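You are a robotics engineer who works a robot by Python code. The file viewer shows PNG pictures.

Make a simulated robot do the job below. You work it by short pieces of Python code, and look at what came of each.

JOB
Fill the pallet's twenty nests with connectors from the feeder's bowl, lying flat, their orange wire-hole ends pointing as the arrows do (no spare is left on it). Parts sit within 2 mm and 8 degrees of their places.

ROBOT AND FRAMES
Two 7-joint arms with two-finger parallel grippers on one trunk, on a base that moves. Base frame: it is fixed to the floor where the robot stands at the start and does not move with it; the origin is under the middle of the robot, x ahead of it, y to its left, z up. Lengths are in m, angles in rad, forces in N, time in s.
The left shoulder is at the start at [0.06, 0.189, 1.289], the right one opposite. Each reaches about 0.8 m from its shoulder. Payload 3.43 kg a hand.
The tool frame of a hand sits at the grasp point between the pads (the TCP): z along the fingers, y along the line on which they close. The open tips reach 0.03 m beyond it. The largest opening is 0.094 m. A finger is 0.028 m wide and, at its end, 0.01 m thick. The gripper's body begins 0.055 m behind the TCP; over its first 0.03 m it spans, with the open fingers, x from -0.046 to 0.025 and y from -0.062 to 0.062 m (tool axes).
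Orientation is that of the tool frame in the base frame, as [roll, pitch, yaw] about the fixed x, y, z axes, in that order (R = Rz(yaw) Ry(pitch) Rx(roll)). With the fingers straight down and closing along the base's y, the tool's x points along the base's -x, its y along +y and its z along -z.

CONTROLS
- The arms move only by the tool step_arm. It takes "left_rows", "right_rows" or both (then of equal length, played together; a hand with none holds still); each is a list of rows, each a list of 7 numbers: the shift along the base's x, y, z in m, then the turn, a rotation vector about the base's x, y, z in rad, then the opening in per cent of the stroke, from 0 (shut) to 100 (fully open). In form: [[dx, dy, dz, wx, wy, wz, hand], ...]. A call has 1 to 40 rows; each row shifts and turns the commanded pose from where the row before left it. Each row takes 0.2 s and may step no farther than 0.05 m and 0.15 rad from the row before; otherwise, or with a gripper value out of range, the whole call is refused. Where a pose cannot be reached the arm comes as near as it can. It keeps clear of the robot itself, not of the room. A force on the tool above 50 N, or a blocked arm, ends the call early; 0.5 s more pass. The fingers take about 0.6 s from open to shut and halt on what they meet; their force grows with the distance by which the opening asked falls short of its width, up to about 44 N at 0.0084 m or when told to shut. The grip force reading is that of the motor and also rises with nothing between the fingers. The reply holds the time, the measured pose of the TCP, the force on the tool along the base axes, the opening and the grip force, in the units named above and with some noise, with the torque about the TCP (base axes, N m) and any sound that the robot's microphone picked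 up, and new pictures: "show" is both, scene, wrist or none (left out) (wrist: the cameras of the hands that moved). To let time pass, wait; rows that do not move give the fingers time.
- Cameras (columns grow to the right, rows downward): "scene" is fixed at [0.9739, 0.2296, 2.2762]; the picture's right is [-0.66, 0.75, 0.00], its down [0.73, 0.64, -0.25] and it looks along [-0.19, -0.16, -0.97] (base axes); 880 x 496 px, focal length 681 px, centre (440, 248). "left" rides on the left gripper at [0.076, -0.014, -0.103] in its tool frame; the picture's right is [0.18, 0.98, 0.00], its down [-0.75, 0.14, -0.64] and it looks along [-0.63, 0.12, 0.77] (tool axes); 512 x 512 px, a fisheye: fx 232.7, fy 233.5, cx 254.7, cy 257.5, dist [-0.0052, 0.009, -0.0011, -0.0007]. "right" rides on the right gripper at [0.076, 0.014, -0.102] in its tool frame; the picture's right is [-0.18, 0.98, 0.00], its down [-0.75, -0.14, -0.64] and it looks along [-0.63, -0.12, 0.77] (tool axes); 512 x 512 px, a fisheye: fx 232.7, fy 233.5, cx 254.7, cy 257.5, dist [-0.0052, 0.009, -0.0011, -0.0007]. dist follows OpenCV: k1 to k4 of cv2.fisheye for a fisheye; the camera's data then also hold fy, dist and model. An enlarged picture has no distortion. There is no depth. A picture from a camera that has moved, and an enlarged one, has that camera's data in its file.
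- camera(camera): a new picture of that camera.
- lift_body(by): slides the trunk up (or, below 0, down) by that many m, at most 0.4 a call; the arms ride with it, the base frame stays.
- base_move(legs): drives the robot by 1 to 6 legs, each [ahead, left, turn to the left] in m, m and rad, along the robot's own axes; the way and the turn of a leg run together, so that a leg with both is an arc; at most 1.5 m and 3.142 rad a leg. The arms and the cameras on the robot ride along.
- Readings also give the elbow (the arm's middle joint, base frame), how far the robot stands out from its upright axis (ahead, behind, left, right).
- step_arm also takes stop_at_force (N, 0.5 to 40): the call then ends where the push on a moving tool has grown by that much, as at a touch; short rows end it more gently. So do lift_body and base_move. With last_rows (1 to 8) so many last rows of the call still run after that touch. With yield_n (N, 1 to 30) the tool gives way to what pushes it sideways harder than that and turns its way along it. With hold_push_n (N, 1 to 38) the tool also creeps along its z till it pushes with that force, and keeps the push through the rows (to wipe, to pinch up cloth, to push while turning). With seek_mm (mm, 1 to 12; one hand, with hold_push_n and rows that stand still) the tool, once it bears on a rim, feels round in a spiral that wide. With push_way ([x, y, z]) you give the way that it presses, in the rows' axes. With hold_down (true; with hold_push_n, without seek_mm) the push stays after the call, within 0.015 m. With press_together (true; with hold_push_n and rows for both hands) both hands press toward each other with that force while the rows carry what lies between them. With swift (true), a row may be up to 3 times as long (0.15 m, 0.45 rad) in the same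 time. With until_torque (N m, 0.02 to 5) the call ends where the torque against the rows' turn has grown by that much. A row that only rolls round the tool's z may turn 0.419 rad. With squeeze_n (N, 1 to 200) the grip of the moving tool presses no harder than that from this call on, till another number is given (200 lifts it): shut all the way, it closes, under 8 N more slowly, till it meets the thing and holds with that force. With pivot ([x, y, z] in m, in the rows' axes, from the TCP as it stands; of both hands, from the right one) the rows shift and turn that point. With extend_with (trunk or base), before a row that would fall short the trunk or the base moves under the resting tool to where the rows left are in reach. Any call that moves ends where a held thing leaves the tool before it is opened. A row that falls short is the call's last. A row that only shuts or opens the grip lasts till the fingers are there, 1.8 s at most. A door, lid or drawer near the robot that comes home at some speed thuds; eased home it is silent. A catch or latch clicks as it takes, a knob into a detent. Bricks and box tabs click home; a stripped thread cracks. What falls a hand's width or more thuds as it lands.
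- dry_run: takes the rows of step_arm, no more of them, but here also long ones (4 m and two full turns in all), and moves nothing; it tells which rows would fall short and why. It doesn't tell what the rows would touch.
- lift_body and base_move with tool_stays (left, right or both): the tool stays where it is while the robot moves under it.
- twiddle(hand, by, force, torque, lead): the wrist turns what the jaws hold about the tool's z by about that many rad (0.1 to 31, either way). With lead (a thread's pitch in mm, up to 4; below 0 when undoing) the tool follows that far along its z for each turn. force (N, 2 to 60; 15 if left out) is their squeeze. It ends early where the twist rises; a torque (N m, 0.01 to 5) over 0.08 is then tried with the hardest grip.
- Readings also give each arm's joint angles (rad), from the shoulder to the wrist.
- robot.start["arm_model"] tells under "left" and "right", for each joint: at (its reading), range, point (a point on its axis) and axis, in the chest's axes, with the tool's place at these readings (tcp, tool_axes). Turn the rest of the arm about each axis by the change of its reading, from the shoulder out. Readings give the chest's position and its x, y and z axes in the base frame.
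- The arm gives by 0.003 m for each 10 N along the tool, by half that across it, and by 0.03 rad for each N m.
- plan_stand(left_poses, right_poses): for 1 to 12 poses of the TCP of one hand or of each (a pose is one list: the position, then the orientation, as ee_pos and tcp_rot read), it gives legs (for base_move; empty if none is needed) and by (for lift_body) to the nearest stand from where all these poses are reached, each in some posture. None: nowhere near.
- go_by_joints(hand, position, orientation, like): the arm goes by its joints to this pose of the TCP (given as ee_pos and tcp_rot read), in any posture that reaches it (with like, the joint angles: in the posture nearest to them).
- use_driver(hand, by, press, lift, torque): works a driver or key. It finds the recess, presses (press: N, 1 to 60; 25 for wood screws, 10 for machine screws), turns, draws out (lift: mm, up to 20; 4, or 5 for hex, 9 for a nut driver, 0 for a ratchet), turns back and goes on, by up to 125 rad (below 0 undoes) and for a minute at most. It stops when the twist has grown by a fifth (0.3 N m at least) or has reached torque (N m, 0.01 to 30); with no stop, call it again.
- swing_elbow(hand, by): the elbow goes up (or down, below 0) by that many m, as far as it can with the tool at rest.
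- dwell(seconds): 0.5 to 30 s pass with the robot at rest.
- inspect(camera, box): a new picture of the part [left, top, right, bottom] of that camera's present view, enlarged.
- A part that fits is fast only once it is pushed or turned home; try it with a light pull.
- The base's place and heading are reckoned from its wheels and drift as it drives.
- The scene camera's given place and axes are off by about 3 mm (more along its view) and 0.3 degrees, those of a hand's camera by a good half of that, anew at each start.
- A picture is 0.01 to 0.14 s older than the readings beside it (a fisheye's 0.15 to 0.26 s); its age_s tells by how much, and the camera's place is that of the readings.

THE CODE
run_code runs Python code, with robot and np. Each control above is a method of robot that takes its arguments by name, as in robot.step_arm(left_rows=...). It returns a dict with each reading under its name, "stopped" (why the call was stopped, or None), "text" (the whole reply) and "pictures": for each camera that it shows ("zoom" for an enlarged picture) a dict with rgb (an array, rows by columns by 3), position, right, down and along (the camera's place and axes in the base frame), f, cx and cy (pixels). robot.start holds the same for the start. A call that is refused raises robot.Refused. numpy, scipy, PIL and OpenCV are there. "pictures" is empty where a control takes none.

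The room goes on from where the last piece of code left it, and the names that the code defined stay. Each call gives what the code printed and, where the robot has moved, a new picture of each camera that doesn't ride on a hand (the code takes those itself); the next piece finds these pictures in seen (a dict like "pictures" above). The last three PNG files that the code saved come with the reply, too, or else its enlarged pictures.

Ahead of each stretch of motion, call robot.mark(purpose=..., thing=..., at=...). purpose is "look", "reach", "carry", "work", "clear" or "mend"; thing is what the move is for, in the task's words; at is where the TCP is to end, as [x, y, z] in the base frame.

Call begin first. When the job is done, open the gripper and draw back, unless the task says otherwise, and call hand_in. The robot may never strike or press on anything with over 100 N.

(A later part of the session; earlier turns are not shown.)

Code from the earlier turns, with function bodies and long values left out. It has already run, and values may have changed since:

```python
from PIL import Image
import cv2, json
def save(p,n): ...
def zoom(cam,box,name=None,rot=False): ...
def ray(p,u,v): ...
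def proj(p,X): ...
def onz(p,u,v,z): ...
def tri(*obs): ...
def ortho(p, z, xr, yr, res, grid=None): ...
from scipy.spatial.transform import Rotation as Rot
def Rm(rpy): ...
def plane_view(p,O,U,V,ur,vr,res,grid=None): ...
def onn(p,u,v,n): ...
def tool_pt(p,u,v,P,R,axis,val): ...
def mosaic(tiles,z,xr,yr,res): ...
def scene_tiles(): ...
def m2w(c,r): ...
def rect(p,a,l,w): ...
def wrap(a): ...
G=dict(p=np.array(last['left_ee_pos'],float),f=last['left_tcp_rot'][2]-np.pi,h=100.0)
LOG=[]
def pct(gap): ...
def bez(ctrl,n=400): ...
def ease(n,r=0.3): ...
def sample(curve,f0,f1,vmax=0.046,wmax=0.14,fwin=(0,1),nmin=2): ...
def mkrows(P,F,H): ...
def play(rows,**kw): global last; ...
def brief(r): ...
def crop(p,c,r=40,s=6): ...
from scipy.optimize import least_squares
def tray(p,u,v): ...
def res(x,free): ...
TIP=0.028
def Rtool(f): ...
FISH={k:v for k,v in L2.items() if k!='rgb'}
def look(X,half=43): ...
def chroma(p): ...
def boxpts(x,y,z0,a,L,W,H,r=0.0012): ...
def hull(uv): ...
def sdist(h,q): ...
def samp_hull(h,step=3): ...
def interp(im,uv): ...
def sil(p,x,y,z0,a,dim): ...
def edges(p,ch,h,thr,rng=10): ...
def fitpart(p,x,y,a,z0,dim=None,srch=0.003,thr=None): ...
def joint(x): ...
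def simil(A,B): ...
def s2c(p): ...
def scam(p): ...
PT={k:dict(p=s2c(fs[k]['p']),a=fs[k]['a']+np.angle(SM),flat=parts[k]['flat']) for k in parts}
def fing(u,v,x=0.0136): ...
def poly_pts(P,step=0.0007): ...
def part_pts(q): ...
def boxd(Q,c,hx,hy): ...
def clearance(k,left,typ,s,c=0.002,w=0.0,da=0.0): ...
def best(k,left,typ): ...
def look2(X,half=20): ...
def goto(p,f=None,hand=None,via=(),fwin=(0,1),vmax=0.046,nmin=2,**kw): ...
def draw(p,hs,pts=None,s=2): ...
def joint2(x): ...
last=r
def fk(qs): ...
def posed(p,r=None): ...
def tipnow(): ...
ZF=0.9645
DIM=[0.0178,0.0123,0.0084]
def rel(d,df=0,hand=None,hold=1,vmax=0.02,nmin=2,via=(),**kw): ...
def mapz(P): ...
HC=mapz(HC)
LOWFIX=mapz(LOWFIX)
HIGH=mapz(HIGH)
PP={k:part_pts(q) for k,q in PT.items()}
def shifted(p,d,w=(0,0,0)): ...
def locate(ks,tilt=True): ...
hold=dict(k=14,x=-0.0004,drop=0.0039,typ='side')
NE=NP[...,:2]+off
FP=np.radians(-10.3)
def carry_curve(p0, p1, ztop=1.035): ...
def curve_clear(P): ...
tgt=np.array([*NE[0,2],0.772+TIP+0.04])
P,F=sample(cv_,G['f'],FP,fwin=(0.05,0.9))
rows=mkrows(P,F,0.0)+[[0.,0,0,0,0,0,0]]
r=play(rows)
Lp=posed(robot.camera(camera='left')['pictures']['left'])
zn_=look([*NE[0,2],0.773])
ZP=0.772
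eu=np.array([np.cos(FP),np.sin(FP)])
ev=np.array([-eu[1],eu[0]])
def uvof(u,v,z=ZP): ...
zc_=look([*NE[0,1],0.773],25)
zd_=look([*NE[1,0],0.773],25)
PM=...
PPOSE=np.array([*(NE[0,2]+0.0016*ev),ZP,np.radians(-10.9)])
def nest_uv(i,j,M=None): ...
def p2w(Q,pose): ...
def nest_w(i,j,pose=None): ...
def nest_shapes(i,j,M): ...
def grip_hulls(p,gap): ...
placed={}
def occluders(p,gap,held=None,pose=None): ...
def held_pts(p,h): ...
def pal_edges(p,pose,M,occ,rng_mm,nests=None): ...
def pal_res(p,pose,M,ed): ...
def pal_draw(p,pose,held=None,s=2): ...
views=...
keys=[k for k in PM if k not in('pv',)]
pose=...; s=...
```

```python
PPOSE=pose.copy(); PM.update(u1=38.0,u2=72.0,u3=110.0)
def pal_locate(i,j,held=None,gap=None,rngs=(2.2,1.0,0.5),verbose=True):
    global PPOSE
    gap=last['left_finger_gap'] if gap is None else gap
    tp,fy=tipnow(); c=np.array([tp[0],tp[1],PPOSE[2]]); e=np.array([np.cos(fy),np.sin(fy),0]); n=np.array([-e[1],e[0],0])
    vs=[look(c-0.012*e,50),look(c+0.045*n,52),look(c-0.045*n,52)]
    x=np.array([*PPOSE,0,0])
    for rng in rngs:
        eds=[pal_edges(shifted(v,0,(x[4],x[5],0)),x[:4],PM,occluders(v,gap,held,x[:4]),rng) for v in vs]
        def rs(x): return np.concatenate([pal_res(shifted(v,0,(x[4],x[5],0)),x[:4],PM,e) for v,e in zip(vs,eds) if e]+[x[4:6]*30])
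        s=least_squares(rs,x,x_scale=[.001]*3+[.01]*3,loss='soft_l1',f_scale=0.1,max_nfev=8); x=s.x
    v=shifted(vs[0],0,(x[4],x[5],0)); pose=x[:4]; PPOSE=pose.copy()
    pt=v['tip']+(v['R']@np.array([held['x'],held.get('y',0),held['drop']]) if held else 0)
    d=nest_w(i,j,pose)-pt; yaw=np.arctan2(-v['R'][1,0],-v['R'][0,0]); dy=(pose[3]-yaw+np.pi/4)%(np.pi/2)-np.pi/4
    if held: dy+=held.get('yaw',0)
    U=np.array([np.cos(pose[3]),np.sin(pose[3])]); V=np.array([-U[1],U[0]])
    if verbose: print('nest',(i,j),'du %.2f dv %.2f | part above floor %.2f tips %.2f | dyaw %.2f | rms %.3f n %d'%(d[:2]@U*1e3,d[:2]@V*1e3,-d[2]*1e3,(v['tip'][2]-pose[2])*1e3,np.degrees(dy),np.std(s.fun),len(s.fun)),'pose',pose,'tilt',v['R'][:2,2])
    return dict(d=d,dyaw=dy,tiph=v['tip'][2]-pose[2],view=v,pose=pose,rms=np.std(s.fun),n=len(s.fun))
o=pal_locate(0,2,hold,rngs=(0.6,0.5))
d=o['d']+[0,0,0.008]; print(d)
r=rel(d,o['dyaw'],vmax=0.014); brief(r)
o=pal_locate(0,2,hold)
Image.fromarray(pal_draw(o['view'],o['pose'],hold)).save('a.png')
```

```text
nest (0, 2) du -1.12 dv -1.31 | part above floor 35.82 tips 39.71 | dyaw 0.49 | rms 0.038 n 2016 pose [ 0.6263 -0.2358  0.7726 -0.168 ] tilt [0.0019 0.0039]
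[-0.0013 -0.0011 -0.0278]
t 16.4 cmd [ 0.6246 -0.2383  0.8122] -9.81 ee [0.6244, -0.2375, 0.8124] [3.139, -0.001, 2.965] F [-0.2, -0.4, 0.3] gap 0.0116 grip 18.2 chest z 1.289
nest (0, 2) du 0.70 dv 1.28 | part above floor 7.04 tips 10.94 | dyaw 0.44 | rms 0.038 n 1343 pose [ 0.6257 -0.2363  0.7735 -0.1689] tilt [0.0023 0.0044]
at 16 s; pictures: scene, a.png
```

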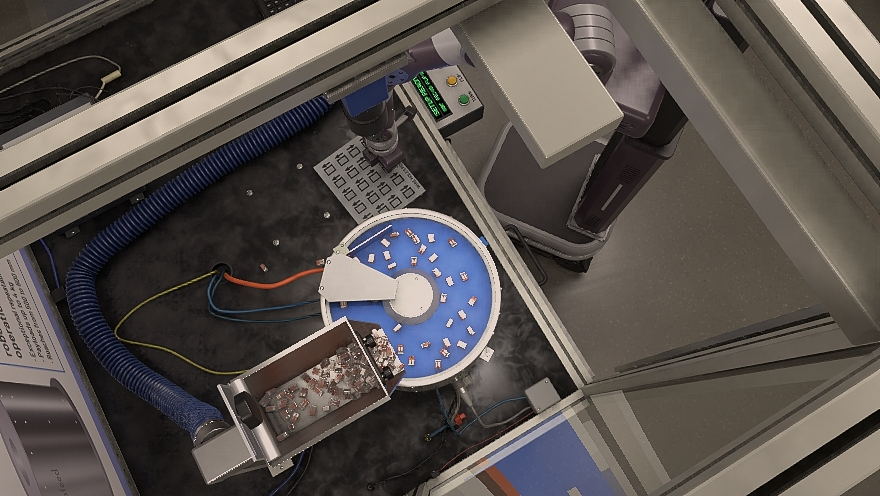

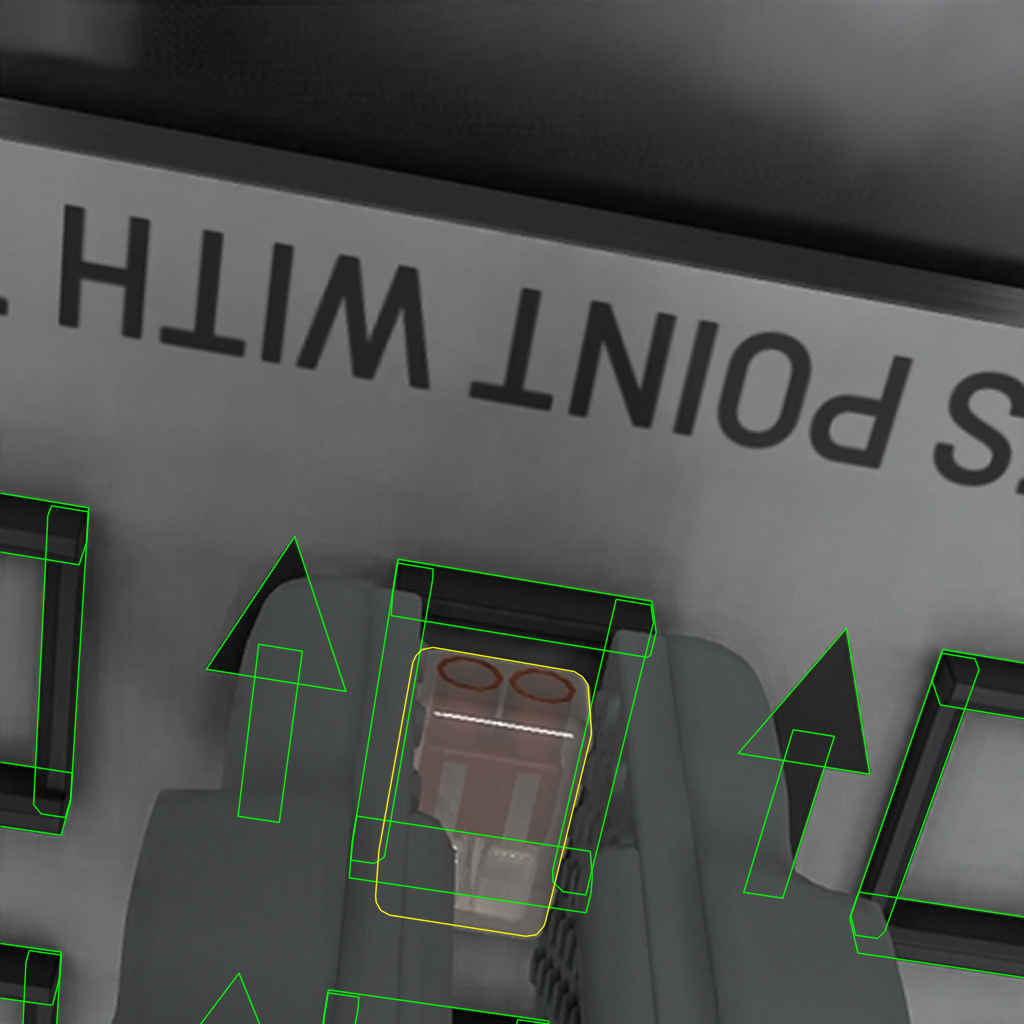

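```python
d=o['d'].copy(); d[2]=-0.0025
r=play([[float(d[0]),float(d[1]),-0.001,0,0,float(o['dyaw']),0],[0,0,-0.0015,0,0,0,0],[0,0,0,0,0,0,0]]); brief(r); print(r['left_joint angles'])
o=pal_locate(0,2,hold)
```

```text
t 17.1 cmd [ 0.6255 -0.2371  0.8097] -9.37 ee [0.6246, -0.236, 0.8103] [3.137, -0.001, 2.973] F [0.4, 0.0, -0.2] gap 0.0116 grip 18.5 chest z 1.2889
[0.457, 1.286, 0.368, 1.443, -0.03, 0.045, 0.661]
nest (0, 2) du 0.68 dv 0.18 | part above floor 5.82 tips 9.72 | dyaw -0.04 | rms 0.039 n 1340 pose [ 0.6257 -0.2359  0.7726 -0.1692] tilt [0.0032 0.0029]
at 17 s; pictures: scene, 118_zoom.png, 119_zoom.png, 120_zoom.png
```

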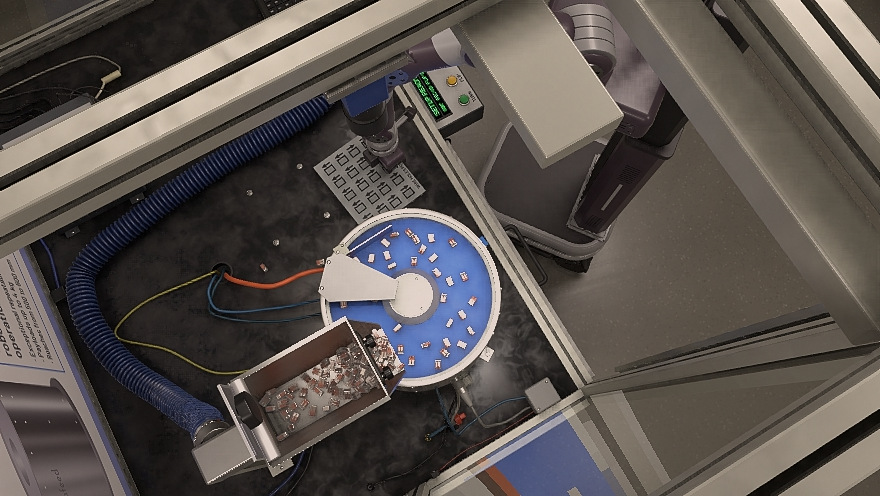

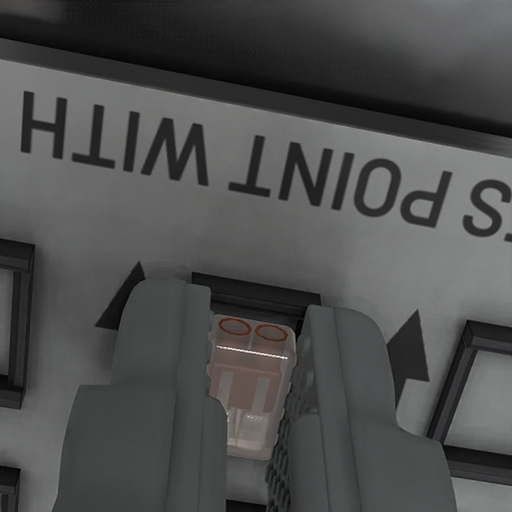

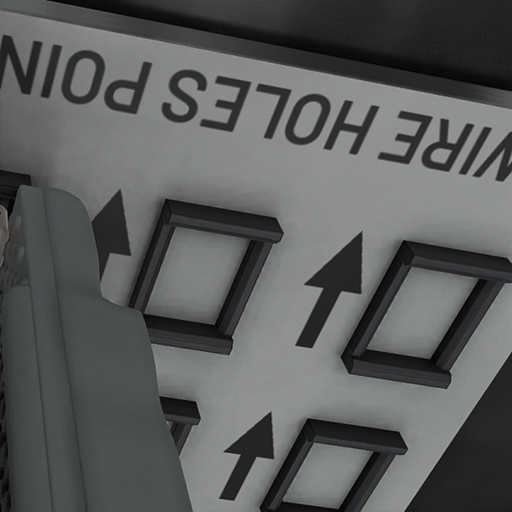

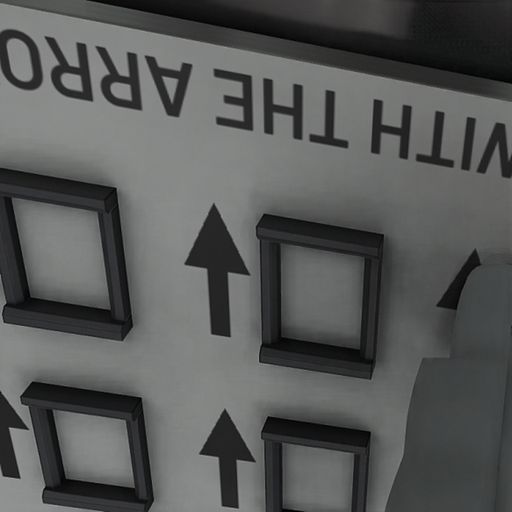

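```python
d=o['d']; dz=-(o['tiph']-0.0050)
r=play([[float(d[0])*0.8,float(d[1])*0.8,dz/3,0,0,0,0],[0,0,dz/3,0,0,0,0],[0,0,dz/3,0,0,0,0],[0,0,0,0,0,0,0]],stop_at_force=4); brief(r); print(r['left_joint angles'],r['left_ft_torque'])
o=pal_locate(0,2,hold)
Image.fromarray(pal_draw(o['view'],o['pose'],hold)).save('a.png')
```

```text
t 18.1 cmd [ 0.6261 -0.2371  0.805 ] -9.37 ee [0.6255, -0.2368, 0.8064] [3.137, -0.001, 2.973] F [-0.3, 1.2, 1.9] gap 0.0116 grip 18.2 chest z 1.289
[0.459, 1.3, 0.367, 1.429, -0.028, 0.049, 0.66] [0.02, 0.05, -0.04]
nest (0, 2) du 0.16 dv 0.60 | part above floor 1.75 tips 5.65 | dyaw -0.02 | rms 0.040 n 1295 pose [ 0.6262 -0.2362  0.7728 -0.1689] tilt [0.0027 0.0032]
at 18 s; pictures: scene, a.png
```

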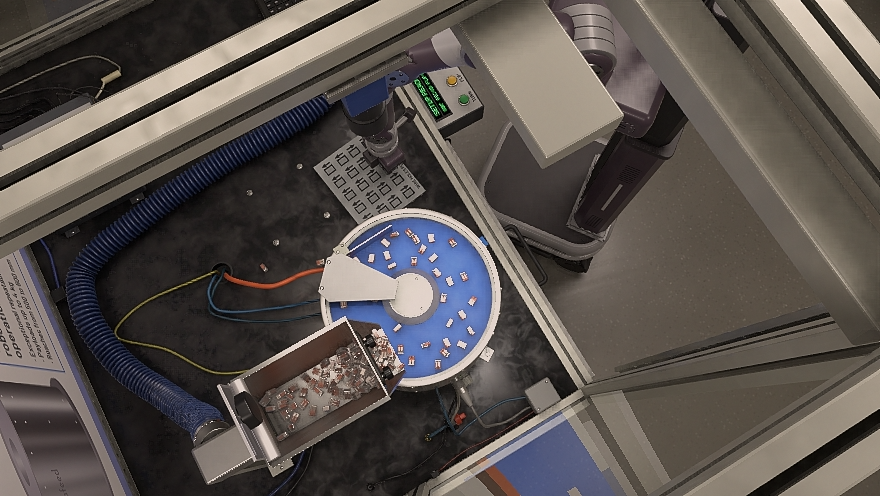

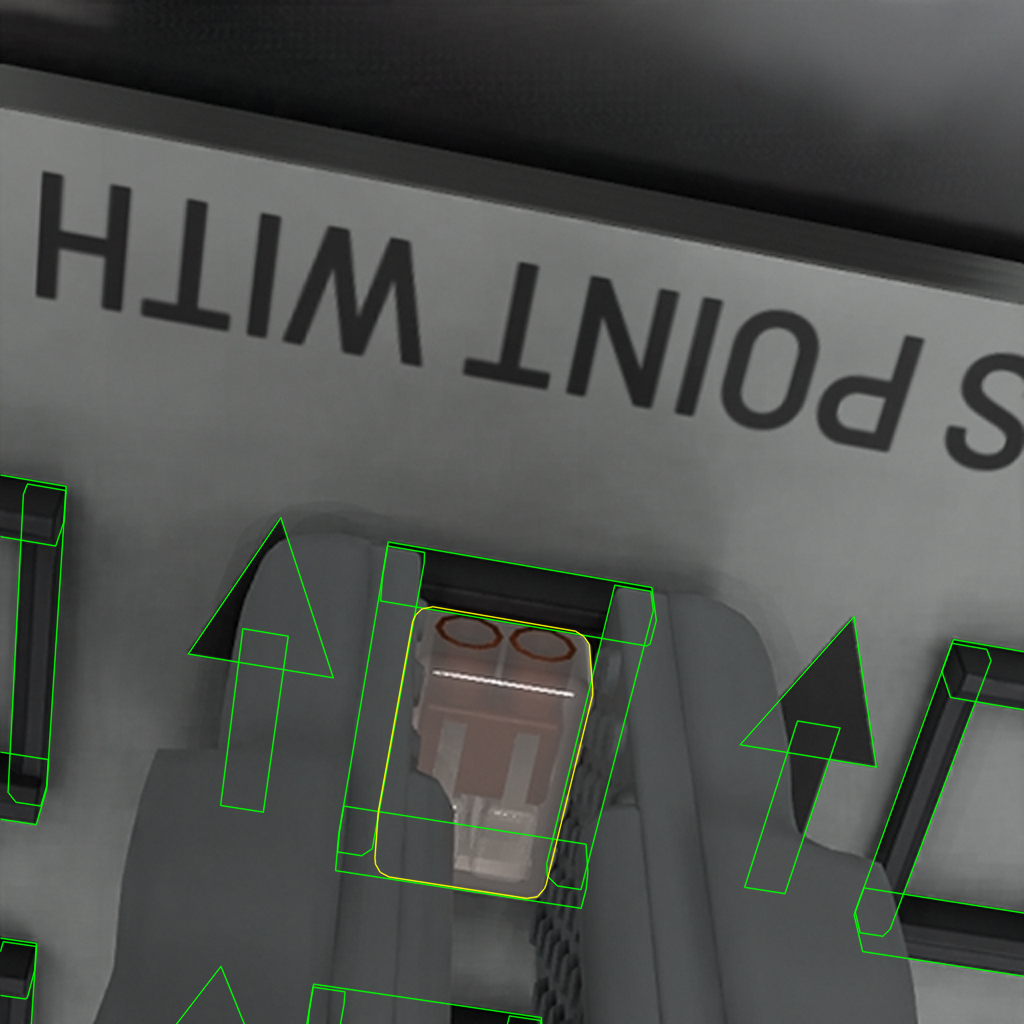

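```python
def table(k,left):
    S=np.arange(-10,10.1,2)
    print(k,'a',round(np.degrees(wrap(PT[k]['a']))),'side',' '.join('%5.1f'%(1e3*clearance(k,left,'side',s*1e-3)) for s in S),'\n        end',' '.join('%5.1f'%(1e3*clearance(k,left,'end',s*1e-3)) for s in S))
left=set(PT)-{14}
print('offsets     ',' '.join('%5.0f'%s for s in np.arange(-10,10.1,2)))
for k in [19,17,16,20,5,4,13,15,18,7,12,3,2,8,9,24,23,25,27,6]:
    table(k,left); left.discard(k)
print('alt'); left=set(PT)-{14,19,17,16,20,24}
for k in (25,27): table(k,left)
table(23,left-{25}); table(25,left-{23,27}); table(27,left-{23})
left=set(PT)-{14,19,17,16,20,5,4}
for k in (3,2): table(k,left)
table(7,left-{3,2}); table(13,left-{7,3,2}); table(13,left-{7,3,2,15}); table(15,left)
```

```text
offsets        -10    -8    -6    -4    -2     0     2     4     6     8    10
19 a -172 side   1.7   3.5   5.4   7.3   9.3  11.2  12.2  11.2  10.1   9.0   7.9 
        end   4.2   3.7   3.7   3.7   3.7   3.7   3.7   3.7   3.7   3.7   3.7
17 a 66 side   4.7   4.7   4.7   4.7   4.7   4.7   4.7   4.7   4.7   4.7   4.7 
        end   0.2   2.2   4.2   6.2   8.2  10.2  12.2  14.2  16.2  18.2  19.0
16 a -111 side  -2.5  -2.4  -1.3  -0.1   1.5   3.1   1.4  -0.6  -2.3  -4.2  -4.9 
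        end   3.1   1.1  -0.9  -2.4  -2.8  -3.1  -3.3  -3.6  -3.7  -4.0  -4.3
20 a 71 side   1.1   1.1   1.1   1.1   1.1   1.1   1.1   1.1   1.1   1.1   1.1 
        end   4.6   4.6   4.6   4.6   4.6   4.6   4.6   4.6   4.6   4.6   4.6
5 a -103 side   2.8   2.2   1.6   0.9   0.3  -0.2  -0.8  -1.4  -1.9  -2.5  -3.2 
        end  -5.0  -4.8  -3.3  -1.9  -0.5   1.1   2.9   4.7   6.5   5.0   3.2
4 a 52 side   2.9   2.9   1.3  -0.0  -1.1  -2.2  -3.3  -4.4  -5.1  -5.1  -5.1 
        end  -5.2  -5.2  -5.2  -5.2  -5.1  -3.3  -1.3   0.7   2.7   4.3   3.3
13 a -4 side   2.2   1.7   0.3  -0.4  -0.7  -1.0  -1.3  -1.5  -1.8  -1.9  -1.9 
        end  -0.2   0.2   0.7   2.1   3.8   2.7   0.7  -1.3  -3.2  -4.8  -5.1
15 a 77 side  -4.5  -4.8  -5.0  -5.2  -5.2  -5.2  -5.2  -5.2  -5.2  -5.2  -5.2 
        end  -5.2  -5.2  -5.2  -4.4  -2.6  -0.7   1.3   3.3   5.3   7.3   9.3
18 a 36 side  -5.1  -4.5  -4.0  -3.4  -3.0  -2.5  -2.1  -2.2  -2.6  -3.1  -3.6 
        end  -5.2  -5.2  -5.2  -5.2  -5.2  -3.8  -2.2  -0.5   1.4   3.4   5.4
7 a 11 side  -5.1  -5.1  -5.1  -5.1  -5.1  -5.1  -5.1  -4.6  -3.8  -3.1  -2.5 
        end  -5.0  -4.3  -3.6  -2.9  -2.8  -2.8  -2.8  -2.8  -2.8  -2.8  -2.7
12 a 42 side  10.6   9.0   7.0   5.0   3.0   1.0  -0.9  -2.8  -4.6  -5.2  -5.2 
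        end  -5.2  -5.1  -4.8  -5.1  -5.2  -5.2  -5.2  -5.2  -5.2  -5.2  -5.2
3 a -108 side   5.1   3.1   1.1  -0.7  -1.2  -1.6  -1.8  -2.2  -2.4  -2.8  -3.0 
        end  -5.1  -5.1  -5.1  -5.1  -5.1  -5.1  -5.1  -5.1  -5.1  -5.1  -5.1
2 a -98 side   4.8   2.8   0.8  -0.9  -1.5  -2.0  -2.6  -3.1  -3.4  -3.4  -3.4 
        end  -1.7  -0.7   0.3   1.5   2.7   1.2  -0.8  -2.8  -4.8  -5.2  -5.2
8 a 62 side  -4.2  -3.0  -1.7  -0.5   0.8   2.5   2.9   0.9  -1.1  -2.1  -2.3 
        end  -1.9  -3.2  -4.4  -5.0  -5.2  -5.2  -5.2  -5.2  -5.2  -5.2  -5.2
9 a 31 side  -4.5  -3.4  -2.4  -1.4  -0.4   0.7   0.3  -1.3  -2.8  -4.4  -6.0 
        end  -7.5  -7.1  -6.7  -6.3  -5.8  -5.4  -5.0  -4.4  -4.1  -3.7  -3.1
24 a -73 side  -5.2  -4.7  -3.3  -1.8  -0.5   1.1   1.4  -0.6  -2.3  -3.4  -4.5 
        end  -0.5  -0.9  -1.5  -2.0  -3.0  -3.9  -4.0  -4.1  -4.7  -5.2  -5.2
23 a 67 side  -0.6  -0.4  -2.4  -3.7  -5.1  -5.2  -5.2  -5.2  -5.2  -5.2  -5.2 
        end  -5.0  -5.0  -5.0  -5.0  -5.0  -5.0  -5.0  -5.0  -3.8  -2.5  -1.2
25 a -88 side  -4.3  -4.3  -4.3  -4.3  -4.3  -4.3  -4.3  -4.3  -4.3  -4.1  -3.1 
        end   7.5   6.8   6.2   5.5   4.8   4.1   3.3   2.6   1.8   0.9   0.0
27 a 42 side   4.3   2.5   0.8  -0.7  -2.1  -3.3  -4.7  -5.1  -5.1  -5.1  -5.1 
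        end  -4.3  -4.7  -5.2  -5.2  -5.2  -5.2  -5.2  -5.2  -5.2  -5.2  -5.2
6 a -87 side  -4.3  -4.3  -4.3  -4.3  -4.3  -4.3  -5.2  -6.7  -7.5  -7.5  -7.5 
        end  -5.0  -5.5  -6.1  -6.5  -6.9  -7.5  -7.5  -7.5  -7.5  -7.5  -7.5
alt
25 a -88 side  -4.3  -4.6  -5.2  -5.2  -5.2  -5.2  -5.2  -5.2  -5.2  -5.2  -5.2 
        end  -5.0  -5.0  -5.0  -4.7  -3.4  -2.0  -0.6   0.9   1.8   0.9   0.0
27 a 42 side  -5.2  -5.2  -5.2  -5.1  -4.0  -3.3  -4.7  -5.1  -5.1  -5.1  -5.1 
        end  -4.3  -4.7  -5.2  -5.2  -5.2  -5.2  -5.2  -5.2  -5.2  -5.2  -5.2
23 a 67 side  -0.6   1.4   3.4   5.4   7.4   9.4   9.3   7.7   6.3   5.4   4.8 
        end   1.9   2.9   4.4   5.9   4.3   2.8   2.1   2.0   2.0   2.0   2.0
25 a -88 side   0.1   1.7   3.6   5.4   7.2   9.1  10.9  11.6   9.6   7.6   5.7 
        end   7.5   6.8   6.2   5.5   4.8   4.1   3.3   2.6   1.8   0.9   0.2
27 a 42 side  -5.2  -5.2  -5.2  -5.1  -4.0  -3.3  -4.7  -5.1  -5.1  -5.1  -5.1 
        end  -4.3  -4.7  -5.2  -5.2  -5.2  -5.2  -5.2  -5.2  -5.2  -5.2  -5.2
3 a -108 side  -2.1  -1.4  -0.6  -0.7  -1.2  -1.6  -1.8  -2.2  -2.4  -2.8  -3.0 
        end  -5.1  -5.1  -5.1  -5.1  -5.1  -5.1  -5.1  -5.1  -5.1  -5.1  -5.1
2 a -98 side  -0.6  -0.6  -0.6  -0.9  -1.5  -2.0  -2.6  -3.1  -3.4  -3.4  -3.4 
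        end  -5.1  -5.1  -5.1  -5.1  -5.1  -5.1  -5.0  -5.0  -5.0  -5.2  -5.2
7 a 11 side   2.4   1.8   1.3   0.8   0.7   0.7   0.7   0.7   0.7   0.3  -0.9 
        end  -2.8  -2.8  -2.8  -2.8  -2.8  -2.8  -2.8  -2.8  -2.8  -2.8  -2.7
13 a -4 side   4.1   2.1   0.3  -0.4  -0.7  -1.0  -1.3  -1.5  -1.8  -1.9  -1.9 
        end   0.0   0.9   2.2   3.6   4.7   2.7   0.7  -1.3  -3.2  -4.8  -5.1
13 a -4 side  18.0  16.1  14.2  12.3  10.5   8.8   7.1   5.6   4.2   2.7   1.3 
        end   0.0   0.9   2.2   3.6   5.0   6.4   7.7   8.1   7.9   7.8   7.7
15 a 77 side  -4.5  -4.8  -5.0  -5.2  -5.2  -5.2  -5.2  -5.2  -5.2  -5.2  -5.2 
        end  -5.2  -5.2  -5.2  -4.4  -2.6  -0.7  -0.4  -0.4  -0.4  -0.4  -0.4
at 18 s; pictures: none, as the robot has not moved
```

```python
def boxd_many(Q,cx,cys,hx,hy):
    if not len(Q): return np.ones(len(cys))
    dx=np.abs(Q[:,0]-cx)-hx; dy=np.abs(Q[None,:,1]-cys[:,None])-hy; dx=np.broadcast_to(dx,dy.shape)
    return (np.hypot(np.maximum(dx,0),np.maximum(dy,0))+np.minimum(np.maximum(dx,dy),0)).min(1)
def plan_grip(k,left,typ,cap=0.003,smax=0.010,das=(0,-4,4,-8,8,-12,12)):
    q=PT[k]; half=(DIM[0] if typ=='end' else DIM[1])/2; gs=half+np.arange(0.0005,0.0062,0.00025)
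    low=np.vstack([LOWFIX]+[PP[j] for j in left if j!=k and np.linalg.norm(PT[j]['p']-q['p'])<0.06]); low=low[np.linalg.norm(low-q['p'],axis=1)<0.045]
    hi=HIGH[np.linalg.norm(HIGH-q['p'],axis=1)<0.05]; bestv=None
    for da in das:
        f=q['a']+(np.pi/2 if typ=='end' else 0)+np.radians(da); e=np.array([np.cos(f),np.sin(f)]); M=np.stack([e,[-e[1],e[0]]],1)
        Ql=(low-q['p'])@M; Qh=(hi-q['p'])@M; Qt=(PP[k]-q['p'])@M
        for s in np.arange(-smax,smax+1e-6,0.001):
            res_=[]
            for sg in(1,-1):
                c=np.minimum(np.minimum(boxd_many(Ql,s,sg*(gs+0.00525),0.0138,0.00525),boxd_many(Qh,s,sg*(gs+0.0075),0.0138,0.0075)),boxd_many(Qt,s,sg*(gs+0.00525),0.0138,0.00525))
                i=np.argmax(np.minimum(c,cap)-1e-3*gs); res_.append((min(c[i],cap),gs[i]))
            c=min(res_[0][0],res_[1][0]); v=c+0.1*max(res_[0][0],res_[1][0])-0.07*abs(s)-0.00004*abs(da)
            if bestv is None or v>bestv['v']: bestv=dict(v=v,k=k,typ=typ,clr=c,s=s,da=da,w=(res_[0][1]-res_[1][1])/2,gap=res_[0][1]+res_[1][1],f=f)
    return bestv
def fmt(g): return '%s clr %.1f s %.0f da %d w %.1f gap %.1f'%(g['typ'],g['clr']*1e3,g['s']*1e3,g['da'],g['w']*1e3,g['gap']*1e3)
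left=set(PT)-{14}
cands=[k for k in left if PT[k]['flat'] and k not in(28,29)]
while cands:
    sc_={k:(plan_grip(k,left,'side'),plan_grip(k,left,'end')) for k in cands}
    k=max(cands,key=lambda k:max(sc_[k][0]['v'],sc_[k][1]['v']-0.001))
    print(k,round(np.degrees(wrap(PT[k]['a']))),fmt(sc_[k][0]),'|',fmt(sc_[k][1]))
    cands.remove(k); left.remove(k)
```

```text
19 -172 side clr 3.0 s -0 da 0 w 0.0 gap 18.3 | end clr 2.7 s -0 da 0 w -0.1 gap 23.6
17 66 side clr 3.0 s -0 da 0 w 0.0 gap 18.3 | end clr 3.0 s -0 da 0 w 0.0 gap 23.8
16 -111 side clr 2.8 s -0 da 0 w 0.0 gap 18.3 | end clr 3.0 s -10 da 0 w 0.0 gap 23.8
2 -98 side clr 3.0 s -8 da 0 w -1.4 gap 21.1 | end clr -4.9 s -1 da 0 w 0.7 gap 24.3
3 -108 side clr 3.0 s 7 da 0 w 0.0 gap 18.3 | end clr -1.6 s 10 da -12 w -1.7 gap 22.3
4 52 side clr 3.0 s -8 da 0 w 0.0 gap 18.3 | end clr 3.0 s 7 da 0 w 0.0 gap 23.8
8 62 side clr 2.4 s -0 da 0 w 0.3 gap 17.8 | end clr -1.3 s -10 da 0 w 0.0 gap 18.8
24 -73 side clr 2.1 s 1 da 0 w -0.4 gap 17.6 | end clr 0.5 s -10 da -4 w -1.0 gap 21.3
20 71 side clr 1.5 s -0 da 0 w 0.7 gap 16.8 | end clr 3.0 s -0 da 0 w 0.0 gap 23.8
23 67 side clr 3.0 s -8 da -12 w -0.6 gap 22.6 | end clr 0.3 s 10 da 4 w 0.4 gap 20.0
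25 -88 side clr -0.9 s 10 da -12 w -1.7 gap 17.3 | end clr 3.0 s -0 da 0 w 0.0 gap 23.8
27 42 side clr 3.0 s -9 da 0 w 0.0 gap 18.3 | end clr -1.5 s 10 da 12 w -1.0 gap 27.8
13 -4 side clr 2.0 s -9 da 0 w 0.5 gap 17.3 | end clr 2.9 s -0 da 0 w 0.0 gap 23.8
7 11 side clr 3.0 s -0 da 0 w 0.0 gap 18.3 | end clr 0.2 s 10 da 12 w 1.5 gap 22.8
12 42 side clr 3.0 s -2 da 0 w 0.0 gap 18.3 | end clr -1.5 s -6 da 0 w -1.5 gap 26.8
5 -103 side clr 2.4 s -10 da 0 w 0.3 gap 17.8 | end clr 3.0 s 3 da 0 w 0.0 gap 23.8
15 77 side clr -2.3 s 9 da 0 w -1.5 gap 21.3 | end clr 3.0 s 4 da 0 w 0.0 gap 23.8
18 36 side clr 1.5 s 3 da 0 w -1.5 gap 21.3 | end clr 3.0 s 7 da 0 w -0.7 gap 25.3
9 31 side clr 1.5 s 1 da 0 w 0.6 gap 17.1 | end clr -0.8 s 10 da 12 w 1.3 gap 21.3
6 -87 side clr -2.7 s -0 da -4 w 1.6 gap 16.6 | end clr -1.1 s -9 da -12 w -1.0 gap 27.8
at 18 s; pictures: none, as the robot has not moved
```

```python
def plan_grip(k,left,typ,cap=0.003,smax=0.010,das=(0,-4,4,-8,8,-12,12)):
    q=PT[k]; half=(DIM[0] if typ=='end' else DIM[1])/2; gs=half+np.arange(0.0005,0.0062,0.00025)
    low=np.vstack([LOWFIX]+[PP[j] for j in left if j!=k and np.linalg.norm(PT[j]['p']-q['p'])<0.06]); low=low[np.linalg.norm(low-q['p'],axis=1)<0.045]
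    hi=HIGH[np.linalg.norm(HIGH-q['p'],axis=1)<0.05]; bestv=None
    for da in das:
        f=q['a']+(np.pi/2 if typ=='end' else 0)+np.radians(da); e=np.array([np.cos(f),np.sin(f)]); M=np.stack([e,[-e[1],e[0]]],1)
        Ql=(low-q['p'])@M; Qh=(hi-q['p'])@M; Qt=(PP[k]-q['p'])@M
        for s in np.arange(-smax,smax+1e-6,0.001):
            res_=[]; cb=boxd_many(Ql,s,np.array([0.]),0.0138,half+0.006)[0]
            for sg in(1,-1):
                c=np.minimum(np.minimum(boxd_many(Ql,s,sg*(gs+0.00525),0.0138,0.00525),boxd_many(Qh,s,sg*(gs+0.0075),0.0138,0.0075)),boxd_many(Qt,s,sg*(gs+0.00525),0.0138,0.00525))
                i=np.argmax(np.minimum(c,cap)-1e-3*gs); res_.append((min(c[i],cap,cb),gs[i]))
            c=min(res_[0][0],res_[1][0]); v=c+0.1*max(res_[0][0],res_[1][0])-0.07*abs(s)-0.00004*abs(da)
            if bestv is None or v>bestv['v']: bestv=dict(v=v,k=k,typ=typ,clr=c,s=s,da=da,w=(res_[0][1]-res_[1][1])/2,gap=res_[0][1]+res_[1][1],f=f)
    return bestv
left=set(PT)-{14}
cands=[k for k in left if PT[k]['flat'] and k not in(28,29)]
while cands:
    sc_={k:(plan_grip(k,left,'side'),plan_grip(k,left,'end')) for k in cands}
    k=max(cands,key=lambda k:max(sc_[k][0]['v'],sc_[k][1]['v']-0.001))
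    print(k,round(np.degrees(wrap(PT[k]['a']))),fmt(sc_[k][0]),'|',fmt(sc_[k][1]))
    cands.remove(k); left.remove(k)
```

```text
19 -172 side clr 3.0 s -0 da 0 w 0.0 gap 18.3 | end clr 2.7 s -0 da 0 w -0.1 gap 23.6
17 66 side clr 3.0 s -0 da 0 w 0.0 gap 18.3 | end clr 3.0 s -0 da 0 w 0.0 gap 23.8
16 -111 side clr 2.8 s -0 da 0 w 0.0 gap 18.3 | end clr 3.0 s -10 da 0 w 0.0 gap 23.8
8 62 side clr 2.4 s 1 da 0 w 0.3 gap 17.8 | end clr -1.8 s -8 da 4 w 0.0 gap 18.8
20 71 side clr 1.5 s -0 da 0 w 0.7 gap 16.8 | end clr 3.0 s -0 da 0 w 0.0 gap 23.8
24 -73 side clr 2.1 s 1 da 0 w -0.4 gap 17.6 | end clr 0.2 s -8 da 0 w -0.2 gap 19.3
4 52 side clr 2.4 s -7 da 0 w 0.3 gap 17.8 | end clr 3.0 s 7 da 0 w 0.0 gap 23.8
13 -4 side clr 2.0 s -9 da 0 w 0.5 gap 17.3 | end clr 2.9 s -0 da 0 w 0.0 gap 23.8
5 -103 side clr 2.4 s -10 da 0 w 0.3 gap 17.8 | end clr 3.0 s 3 da 0 w 0.0 gap 23.8
15 77 side clr -2.3 s 9 da 0 w -1.5 gap 21.3 | end clr 3.0 s 4 da 0 w 0.0 gap 23.8
23 67 side clr 2.8 s -9 da -12 w -0.1 gap 21.1 | end clr 0.3 s 10 da 4 w 0.4 gap 20.0
25 -88 side clr -0.9 s 10 da -12 w -1.7 gap 17.3 | end clr 3.0 s -3 da 0 w 0.0 gap 23.8
27 42 side clr 3.0 s -9 da 0 w 0.0 gap 18.3 | end clr -2.4 s 1 da 12 w -1.0 gap 27.8
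18 36 side clr -3.3 s -0 da 0 w -1.5 gap 21.3 | end clr 3.0 s 8 da 0 w 0.0 gap 23.8
9 31 side clr 1.5 s 1 da 0 w 0.6 gap 17.1 | end clr -0.8 s 10 da 12 w 1.3 gap 21.3
12 42 side clr 1.9 s -1 da -12 w 0.0 gap 21.3 | end clr -1.5 s -6 da 0 w -2.8 gap 24.3
7 11 side clr 0.8 s 10 da 12 w 0.9 gap 19.0 | end clr 3.0 s 6 da 0 w 0.0 gap 23.8
3 -108 side clr 3.0 s -8 da 0 w 0.0 gap 18.3 | end clr -3.7 s -10 da -12 w -0.7 gap 27.3
2 -98 side clr 3.0 s -8 da 0 w 0.0 gap 18.3 | end clr 2.7 s -0 da -8 w 0.1 gap 25.1
6 -87 side clr -2.7 s -0 da -4 w 1.6 gap 16.6 | end clr -1.9 s -0 da -12 w -1.0 gap 27.8
at 18 s; pictures: none, as the robot has not moved
```

```python
def release(i,j,gap,rise=0.03):
    tp,fy=tipnow(); robot.mark(purpose='clear',thing='connector in its nest',at=[float(x) for x in np.array(last['left_ee_pos'])+[0,0,rise]])
    h=pct(gap); rows=[[0.,0,0,0,0,0,h]]+[[0.,0,rise*a,0,0,0,h] for a in (0.15,0.45,0.4)]
    r=play(rows); placed[(i,j)]=hold['k']
    return r
def seated(i,j,name='a.png',s=2):
    o=pal_locate(i,j,None,verbose=False); c=nest_w(i,j)
    v=look(c+[0,0,0.004],30); v=shifted(v,0,Rot.from_matrix(o['view']['R']@v['R'].T).as_rotvec())
    g=dict(v); g['rgb']=(255*(v['rgb']/255.)**0.7).astype(np.uint8)
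    im=draw(g,[(sil(v,*c,PPOSE[3],DIM),(0,255,0))],s=s)
    if name: Image.fromarray(im).save(name)
    print('pallet pose',PPOSE,'tips %.1f rms %.3f'%(o['tiph']*1e3,o['rms']))
    return im
r=release(0,2,0.0183); brief(r)
_=seated(0,2)
```

```text
t 19.5 cmd [ 0.6261 -0.2371  0.835 ] -9.37 ee [0.6263, -0.235, 0.8369] [3.137, -0.001, 2.973] F [0.3, 0.1, -0.3] gap 0.0184 grip 0.1 chest z 1.2889
pallet pose [ 0.6283 -0.2349  0.7783 -0.1758] tips 30.6 rms 0.173
at 20 s; pictures: scene, a.png
```

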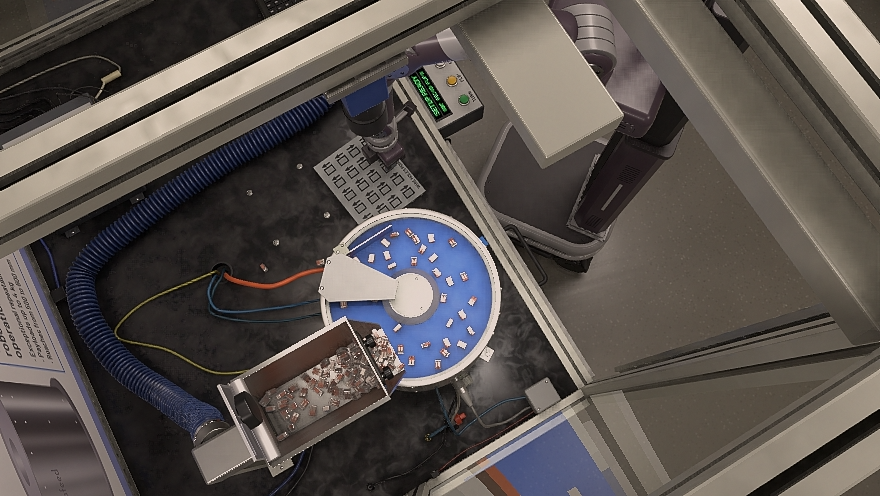

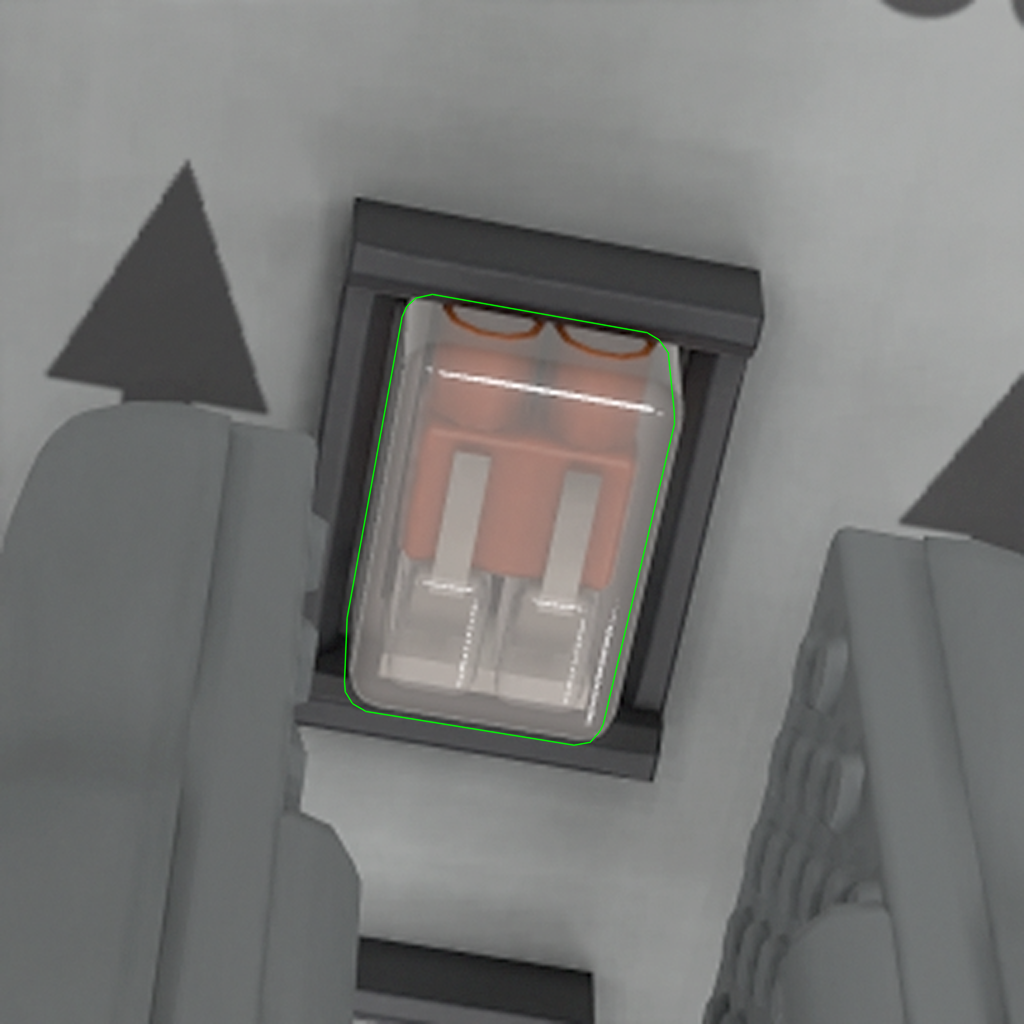

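```python
PPOSE=np.array([0.6262,-0.2361,0.7728,-0.1689]); LEFT=set(PT)-{14}
def release(i,j,gap,rise=0.03):
    robot.mark(purpose='clear',thing='connector in its nest',at=[float(x) for x in np.array(last['left_ee_pos'])+[0,0,rise]])
    h=pct(gap); rows=[[0.,0,0,0,0,0,h]]+[[0.,0,rise*a,0,0,0,h] for a in (0.15,0.45,0.32,0.08)]
    r=play(rows); placed[(i,j)]=hold['k']; return r
def seated(i,j,name='a.png',s=1):
    global PPOSE
    keep=PPOSE.copy(); PPOSE=PPOSE+[0,0,0.0015,0]
    o=pal_locate(i,j,None,verbose=False,rngs=(2.2,2.0,1.0,0.5)); c=nest_w(i,j)
    v=look(c+[0,0,0.004],30); v=shifted(v,0,Rot.from_matrix(o['view']['R']@v['R'].T).as_rotvec())
    g=dict(v); g['rgb']=(255*(v['rgb']/255.)**0.7).astype(np.uint8)
    im=draw(g,[(sil(v,*c,PPOSE[3],DIM),(0,255,0))],s=s)
    if name: Image.fromarray(im).save(name)
    print('seated view: pallet moved',(PPOSE-keep)[:3]*1e3,'rms %.3f'%o['rms']); PPOSE=keep
    return im
# footprint of the hand, in (forward, left, up) from the fingertips
def _box(x,y,z): return [[i,j,k] for i in np.linspace(*x,4) for j in np.linspace(*y,5) for k in z]
FOOT=np.array(_box((-.014,.014),(-.023,.023),(-.005,.028))+_box((-.014,.014),(-.028,.028),(.028,.085))+_box((-.026,.026),(-.048,.048),(.085,.135))+_box((0,.046),(-.018,.018),(.09,.14))+_box((-.105,-.05),(-.042,.014),(.105,.16))+[[.042*np.cos(a),.042*np.sin(a),z] for a in np.arange(0,6.3,.4) for z in(.16,.2,.23)])
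HOP=None
def path_clear(P,F,skip_in=True):
    worst=(1,None)
    t=np.linspace(0,len(P)-1,4*len(P)); Pi=np.stack([np.interp(t,np.arange(len(P)),P[:,i]) for i in range(3)],1); Fi=np.interp(t,np.arange(len(P)),F)
    for n,(p,f) in enumerate(zip(Pi,Fi)):
        c,s=np.cos(f),np.sin(f); Q=np.stack([p[0]+c*FOOT[:,0]-s*FOOT[:,1],p[1]+s*FOOT[:,0]+c*FOOT[:,1],p[2]-TIP+FOOT[:,2]],1)
        r_=np.linalg.norm(Q[:,:2]-HC,axis=1); m_=r_>0.163 if np.linalg.norm(p[:2]-HC)<0.157 else r_>0
        d=np.hypot(np.maximum(r_-0.177,0),np.maximum(Q[:,2]-0.992,0))[m_]; v=d.min() if len(d) else 1
        if v<worst[0]: worst=(round(float(v),4),round(float(t[n]),1))
    return worst
def over_curve(pb,pp):
    # pb: point in the bowl, pp: point over the pallet
    rb=np.linalg.norm(pp[:2]-HC); out=(pp[:2]-HC)/rb; push=max(0,0.30-rb)
    c=np.array([*(pp[:2]+out*(push+0.015)),1.105]); d=np.array([*(pp[:2]+out*push*0.45),0.93])
    return bez([pb,[pb[0],pb[1],pb[2]+0.075],[(pb[0]+pp[0])/2,(pb[1]+pp[1])/2,1.095],c,d,pp])
def cmd_for(ee,f):
    # command that should bring the reading to ee (mean offset of reading to command so far)
    return np.array(ee)-OFFS,f
OFFS=np.mean([np.array(l[2])-l[0] for l in LOG],0); print('mean offset',OFFS*1e3,np.std([np.array(l[2])-l[0] for l in LOG],0)*1e3, 'yaw',np.degrees([wrap(l[3][2]+np.pi-l[1]) for l in LOG]).round(2))
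def grip_target(g,q):
    f=q['a']+(np.pi/2 if g['typ']=='end' else 0)+np.radians(g['da']); e=np.array([np.cos(f),np.sin(f)]); n=np.array([-e[1],e[0]])
    return q['p']+e*g['s']+n*g['w'],wrap(f+(np.pi if g['flip'] else 0))
def make_plan(k,typ,flip,**kw):
    g=plan_grip(k,LEFT,typ,**kw); g['flip']=flip; xy,f=grip_target(g,PT[k]); print('plan',k,fmt(g),'xy',xy,'f %.0f'%np.degrees(f)); return g
def reach(g,h=0.02):
    xy,f=grip_target(g,PT[g['k']]); tgt=np.array([*xy,ZF+TIP+h])-OFFS
    cv_=over_curve(tgt,G['p'])[::-1]; P,F=sample(cv_,G['f'],f,fwin=(0.06,0.94)); cl=path_clear(P,F); print('reach rows',len(P)-1,'clear',cl); assert cl[0]>0.005
    hh=pct(g['gap']); hh=G['h'] if abs(hh-G['h'])<0.8 else hh
    H=np.where(np.arange(len(P)-1)<2,G['h'],hh)
    robot.mark(purpose='reach',thing="connector in the feeder's bowl",at=[float(xy[0]),float(xy[1]),float(ZF+TIP+0.004)])
    r=play(mkrows(P,F,H)+[[0.,0,0,0,0,0,float(hh)]]); brief(r); return r
def pdim(k): return DIM if PT[k]['flat'] else [DIM[0],DIM[2],DIM[1]]
def bowl_locate(k,held=False,nmax=6):
    tp,fy=tipnow(); fp=posed(FISH); gap=last['left_finger_gap']; GH=grip_hulls(fp,gap); c=[]
    for j in LEFT:
        if j==k: continue
        X=np.array([*PT[j]['p'],ZF+0.004]); T=fp['R'].T@(X-fp['tip']); uv=proj(fp,X)
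        if T[0]<-0.085 or np.hypot(uv[0]-255,uv[1]-257)>175: continue
        if min(sdist(h,uv[None])[0] for h in GH)<9 or uv[1]>268: continue
        c.append((np.linalg.norm(X-tp),j))
    zz={};ff={}
    for _,j in sorted(c)[:nmax+2]:
        z=look([*PT[j]['p'],ZF+0.004]); f_=fitpart(z,*PT[j]['p'],PT[j]['a'],ZF,dim=pdim(j))
        if f_['cov']>0.7 and f_['rms']<0.4: zz[j]=z; ff[j]=f_
        if len(zz)>=nmax: break
    zt=look([*(tp[:2] if held else PT[k]['p']),ZF+0.004])
    if not held: ft=fitpart(zt,*PT[k]['p'],PT[k]['a'],ZF)
    def rs(x):
        R_=[sdist(sil(shifted(zz[j],x[:3],(0,0,x[3])),*PT[j]['p'],ZF,PT[j]['a'],pdim(j)),ff[j]['E']) for j in zz]+[x[:4]/[.003,.003,.0007,.01]*3]
        if not held: R_.append(sdist(sil(shifted(zt,x[:3],(0,0,x[3])),x[4],x[5],ZF,x[6],DIM),ft['E']))
        return np.concatenate(R_)
    x0=np.array([0,0,0,0]+([] if held else [*ft['p'],ft['a']]))
    s=least_squares(rs,x0,x_scale=([.001]*3+[.01,.001,.001,.05])[:len(x0)],loss='soft_l1',f_scale=1.0,max_nfev=15); x=s.x
    v=shifted(zt,x[:3],(0,0,x[3])); o=dict(view=v,tip=v['tip'],yaw=wrap(fy+x[3]),h=v['tip'][2]-ZF,sd=np.std(s.fun),used=list(zz))
    msg='bowl: shift %s h %.2f sd %.2f used %s'%(np.round(x[:3]*1e3,1),o['h']*1e3,o['sd'],list(zz))
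    if not held:
        o['q']=dict(p=x[4:6],a=x[6]); msg+=' | part vs map %s %.1f cov %.2f'%(np.round((x[4:6]-PT[k]['p'])*1e3,1),np.degrees(x[6]-PT[k]['a']),ft['cov']); o['cov']=ft['cov']
    print(msg); return o
def bowl_err(g,o):
    xy,f=grip_target(g,o['q']); d=np.array([*(xy-o['tip'][:2]),0]); df=wrap(f-o['yaw']); e=np.array([np.cos(f),np.sin(f)])
    print('   err fwd %.2f left %.2f yaw %.2f'%(d[:2]@e*1e3,d[:2]@[-e[1],e[0]]*1e3,np.degrees(df))); return d,df
def bowl_draw(g,o,s=1):
    v=o['view']; hs=[(sil(v,*o['q']['p'],ZF,o['q']['a'],DIM),(0,255,0))]; xy,f=grip_target(g,o['q']); n=np.array([-np.sin(f),np.cos(f)])
    for sg in(1,-1):
        R_=rect(xy+sg*n*(g['gap']/2+0.00525),f,0.0276,0.0105); hs.append((proj(v,np.c_[R_,np.full(4,ZF+0.004)]),(255,255,0)))
    return draw(v,hs,s=s)
g=make_plan(19,'side',True)
reach(g); o=bowl_locate(19); d,df=bowl_err(g,o); Image.fromarray(bowl_draw(g,o,2)).save('a.png')
```

```text
mean offset [-0.1762  1.4675  0.4231] [0.6016 0.8107 1.4431] yaw [-0.23 -0.4  -0.13 -0.19  0.18 -0.31 -0.29 -0.29 -0.29]
plan 19 side clr 3.0 s -0 da 0 w 0.0 gap 18.3 xy [0.7624 0.1361] f 8
reach rows 17 clear (0.0401, 8.6)
t 23.6 cmd [0.7626 0.1347 1.0121] 7.76 ee [0.762, 0.1377, 1.0132] [3.141, -0.003, -3.008] F [-0.4, -0.7, -0.1] gap 0.0184 grip 0.0 chest z 1.2879
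bowl: shift [ 0.2 -2.4 -0.8] h 19.90 sd 0.66 used [17, 16, 15] | part vs map [ 0.2 -0.2] -0.1 cov 1.00
   err fwd 0.57 left 0.54 yaw 0.22
at 24 s; pictures: scene, a.png
```

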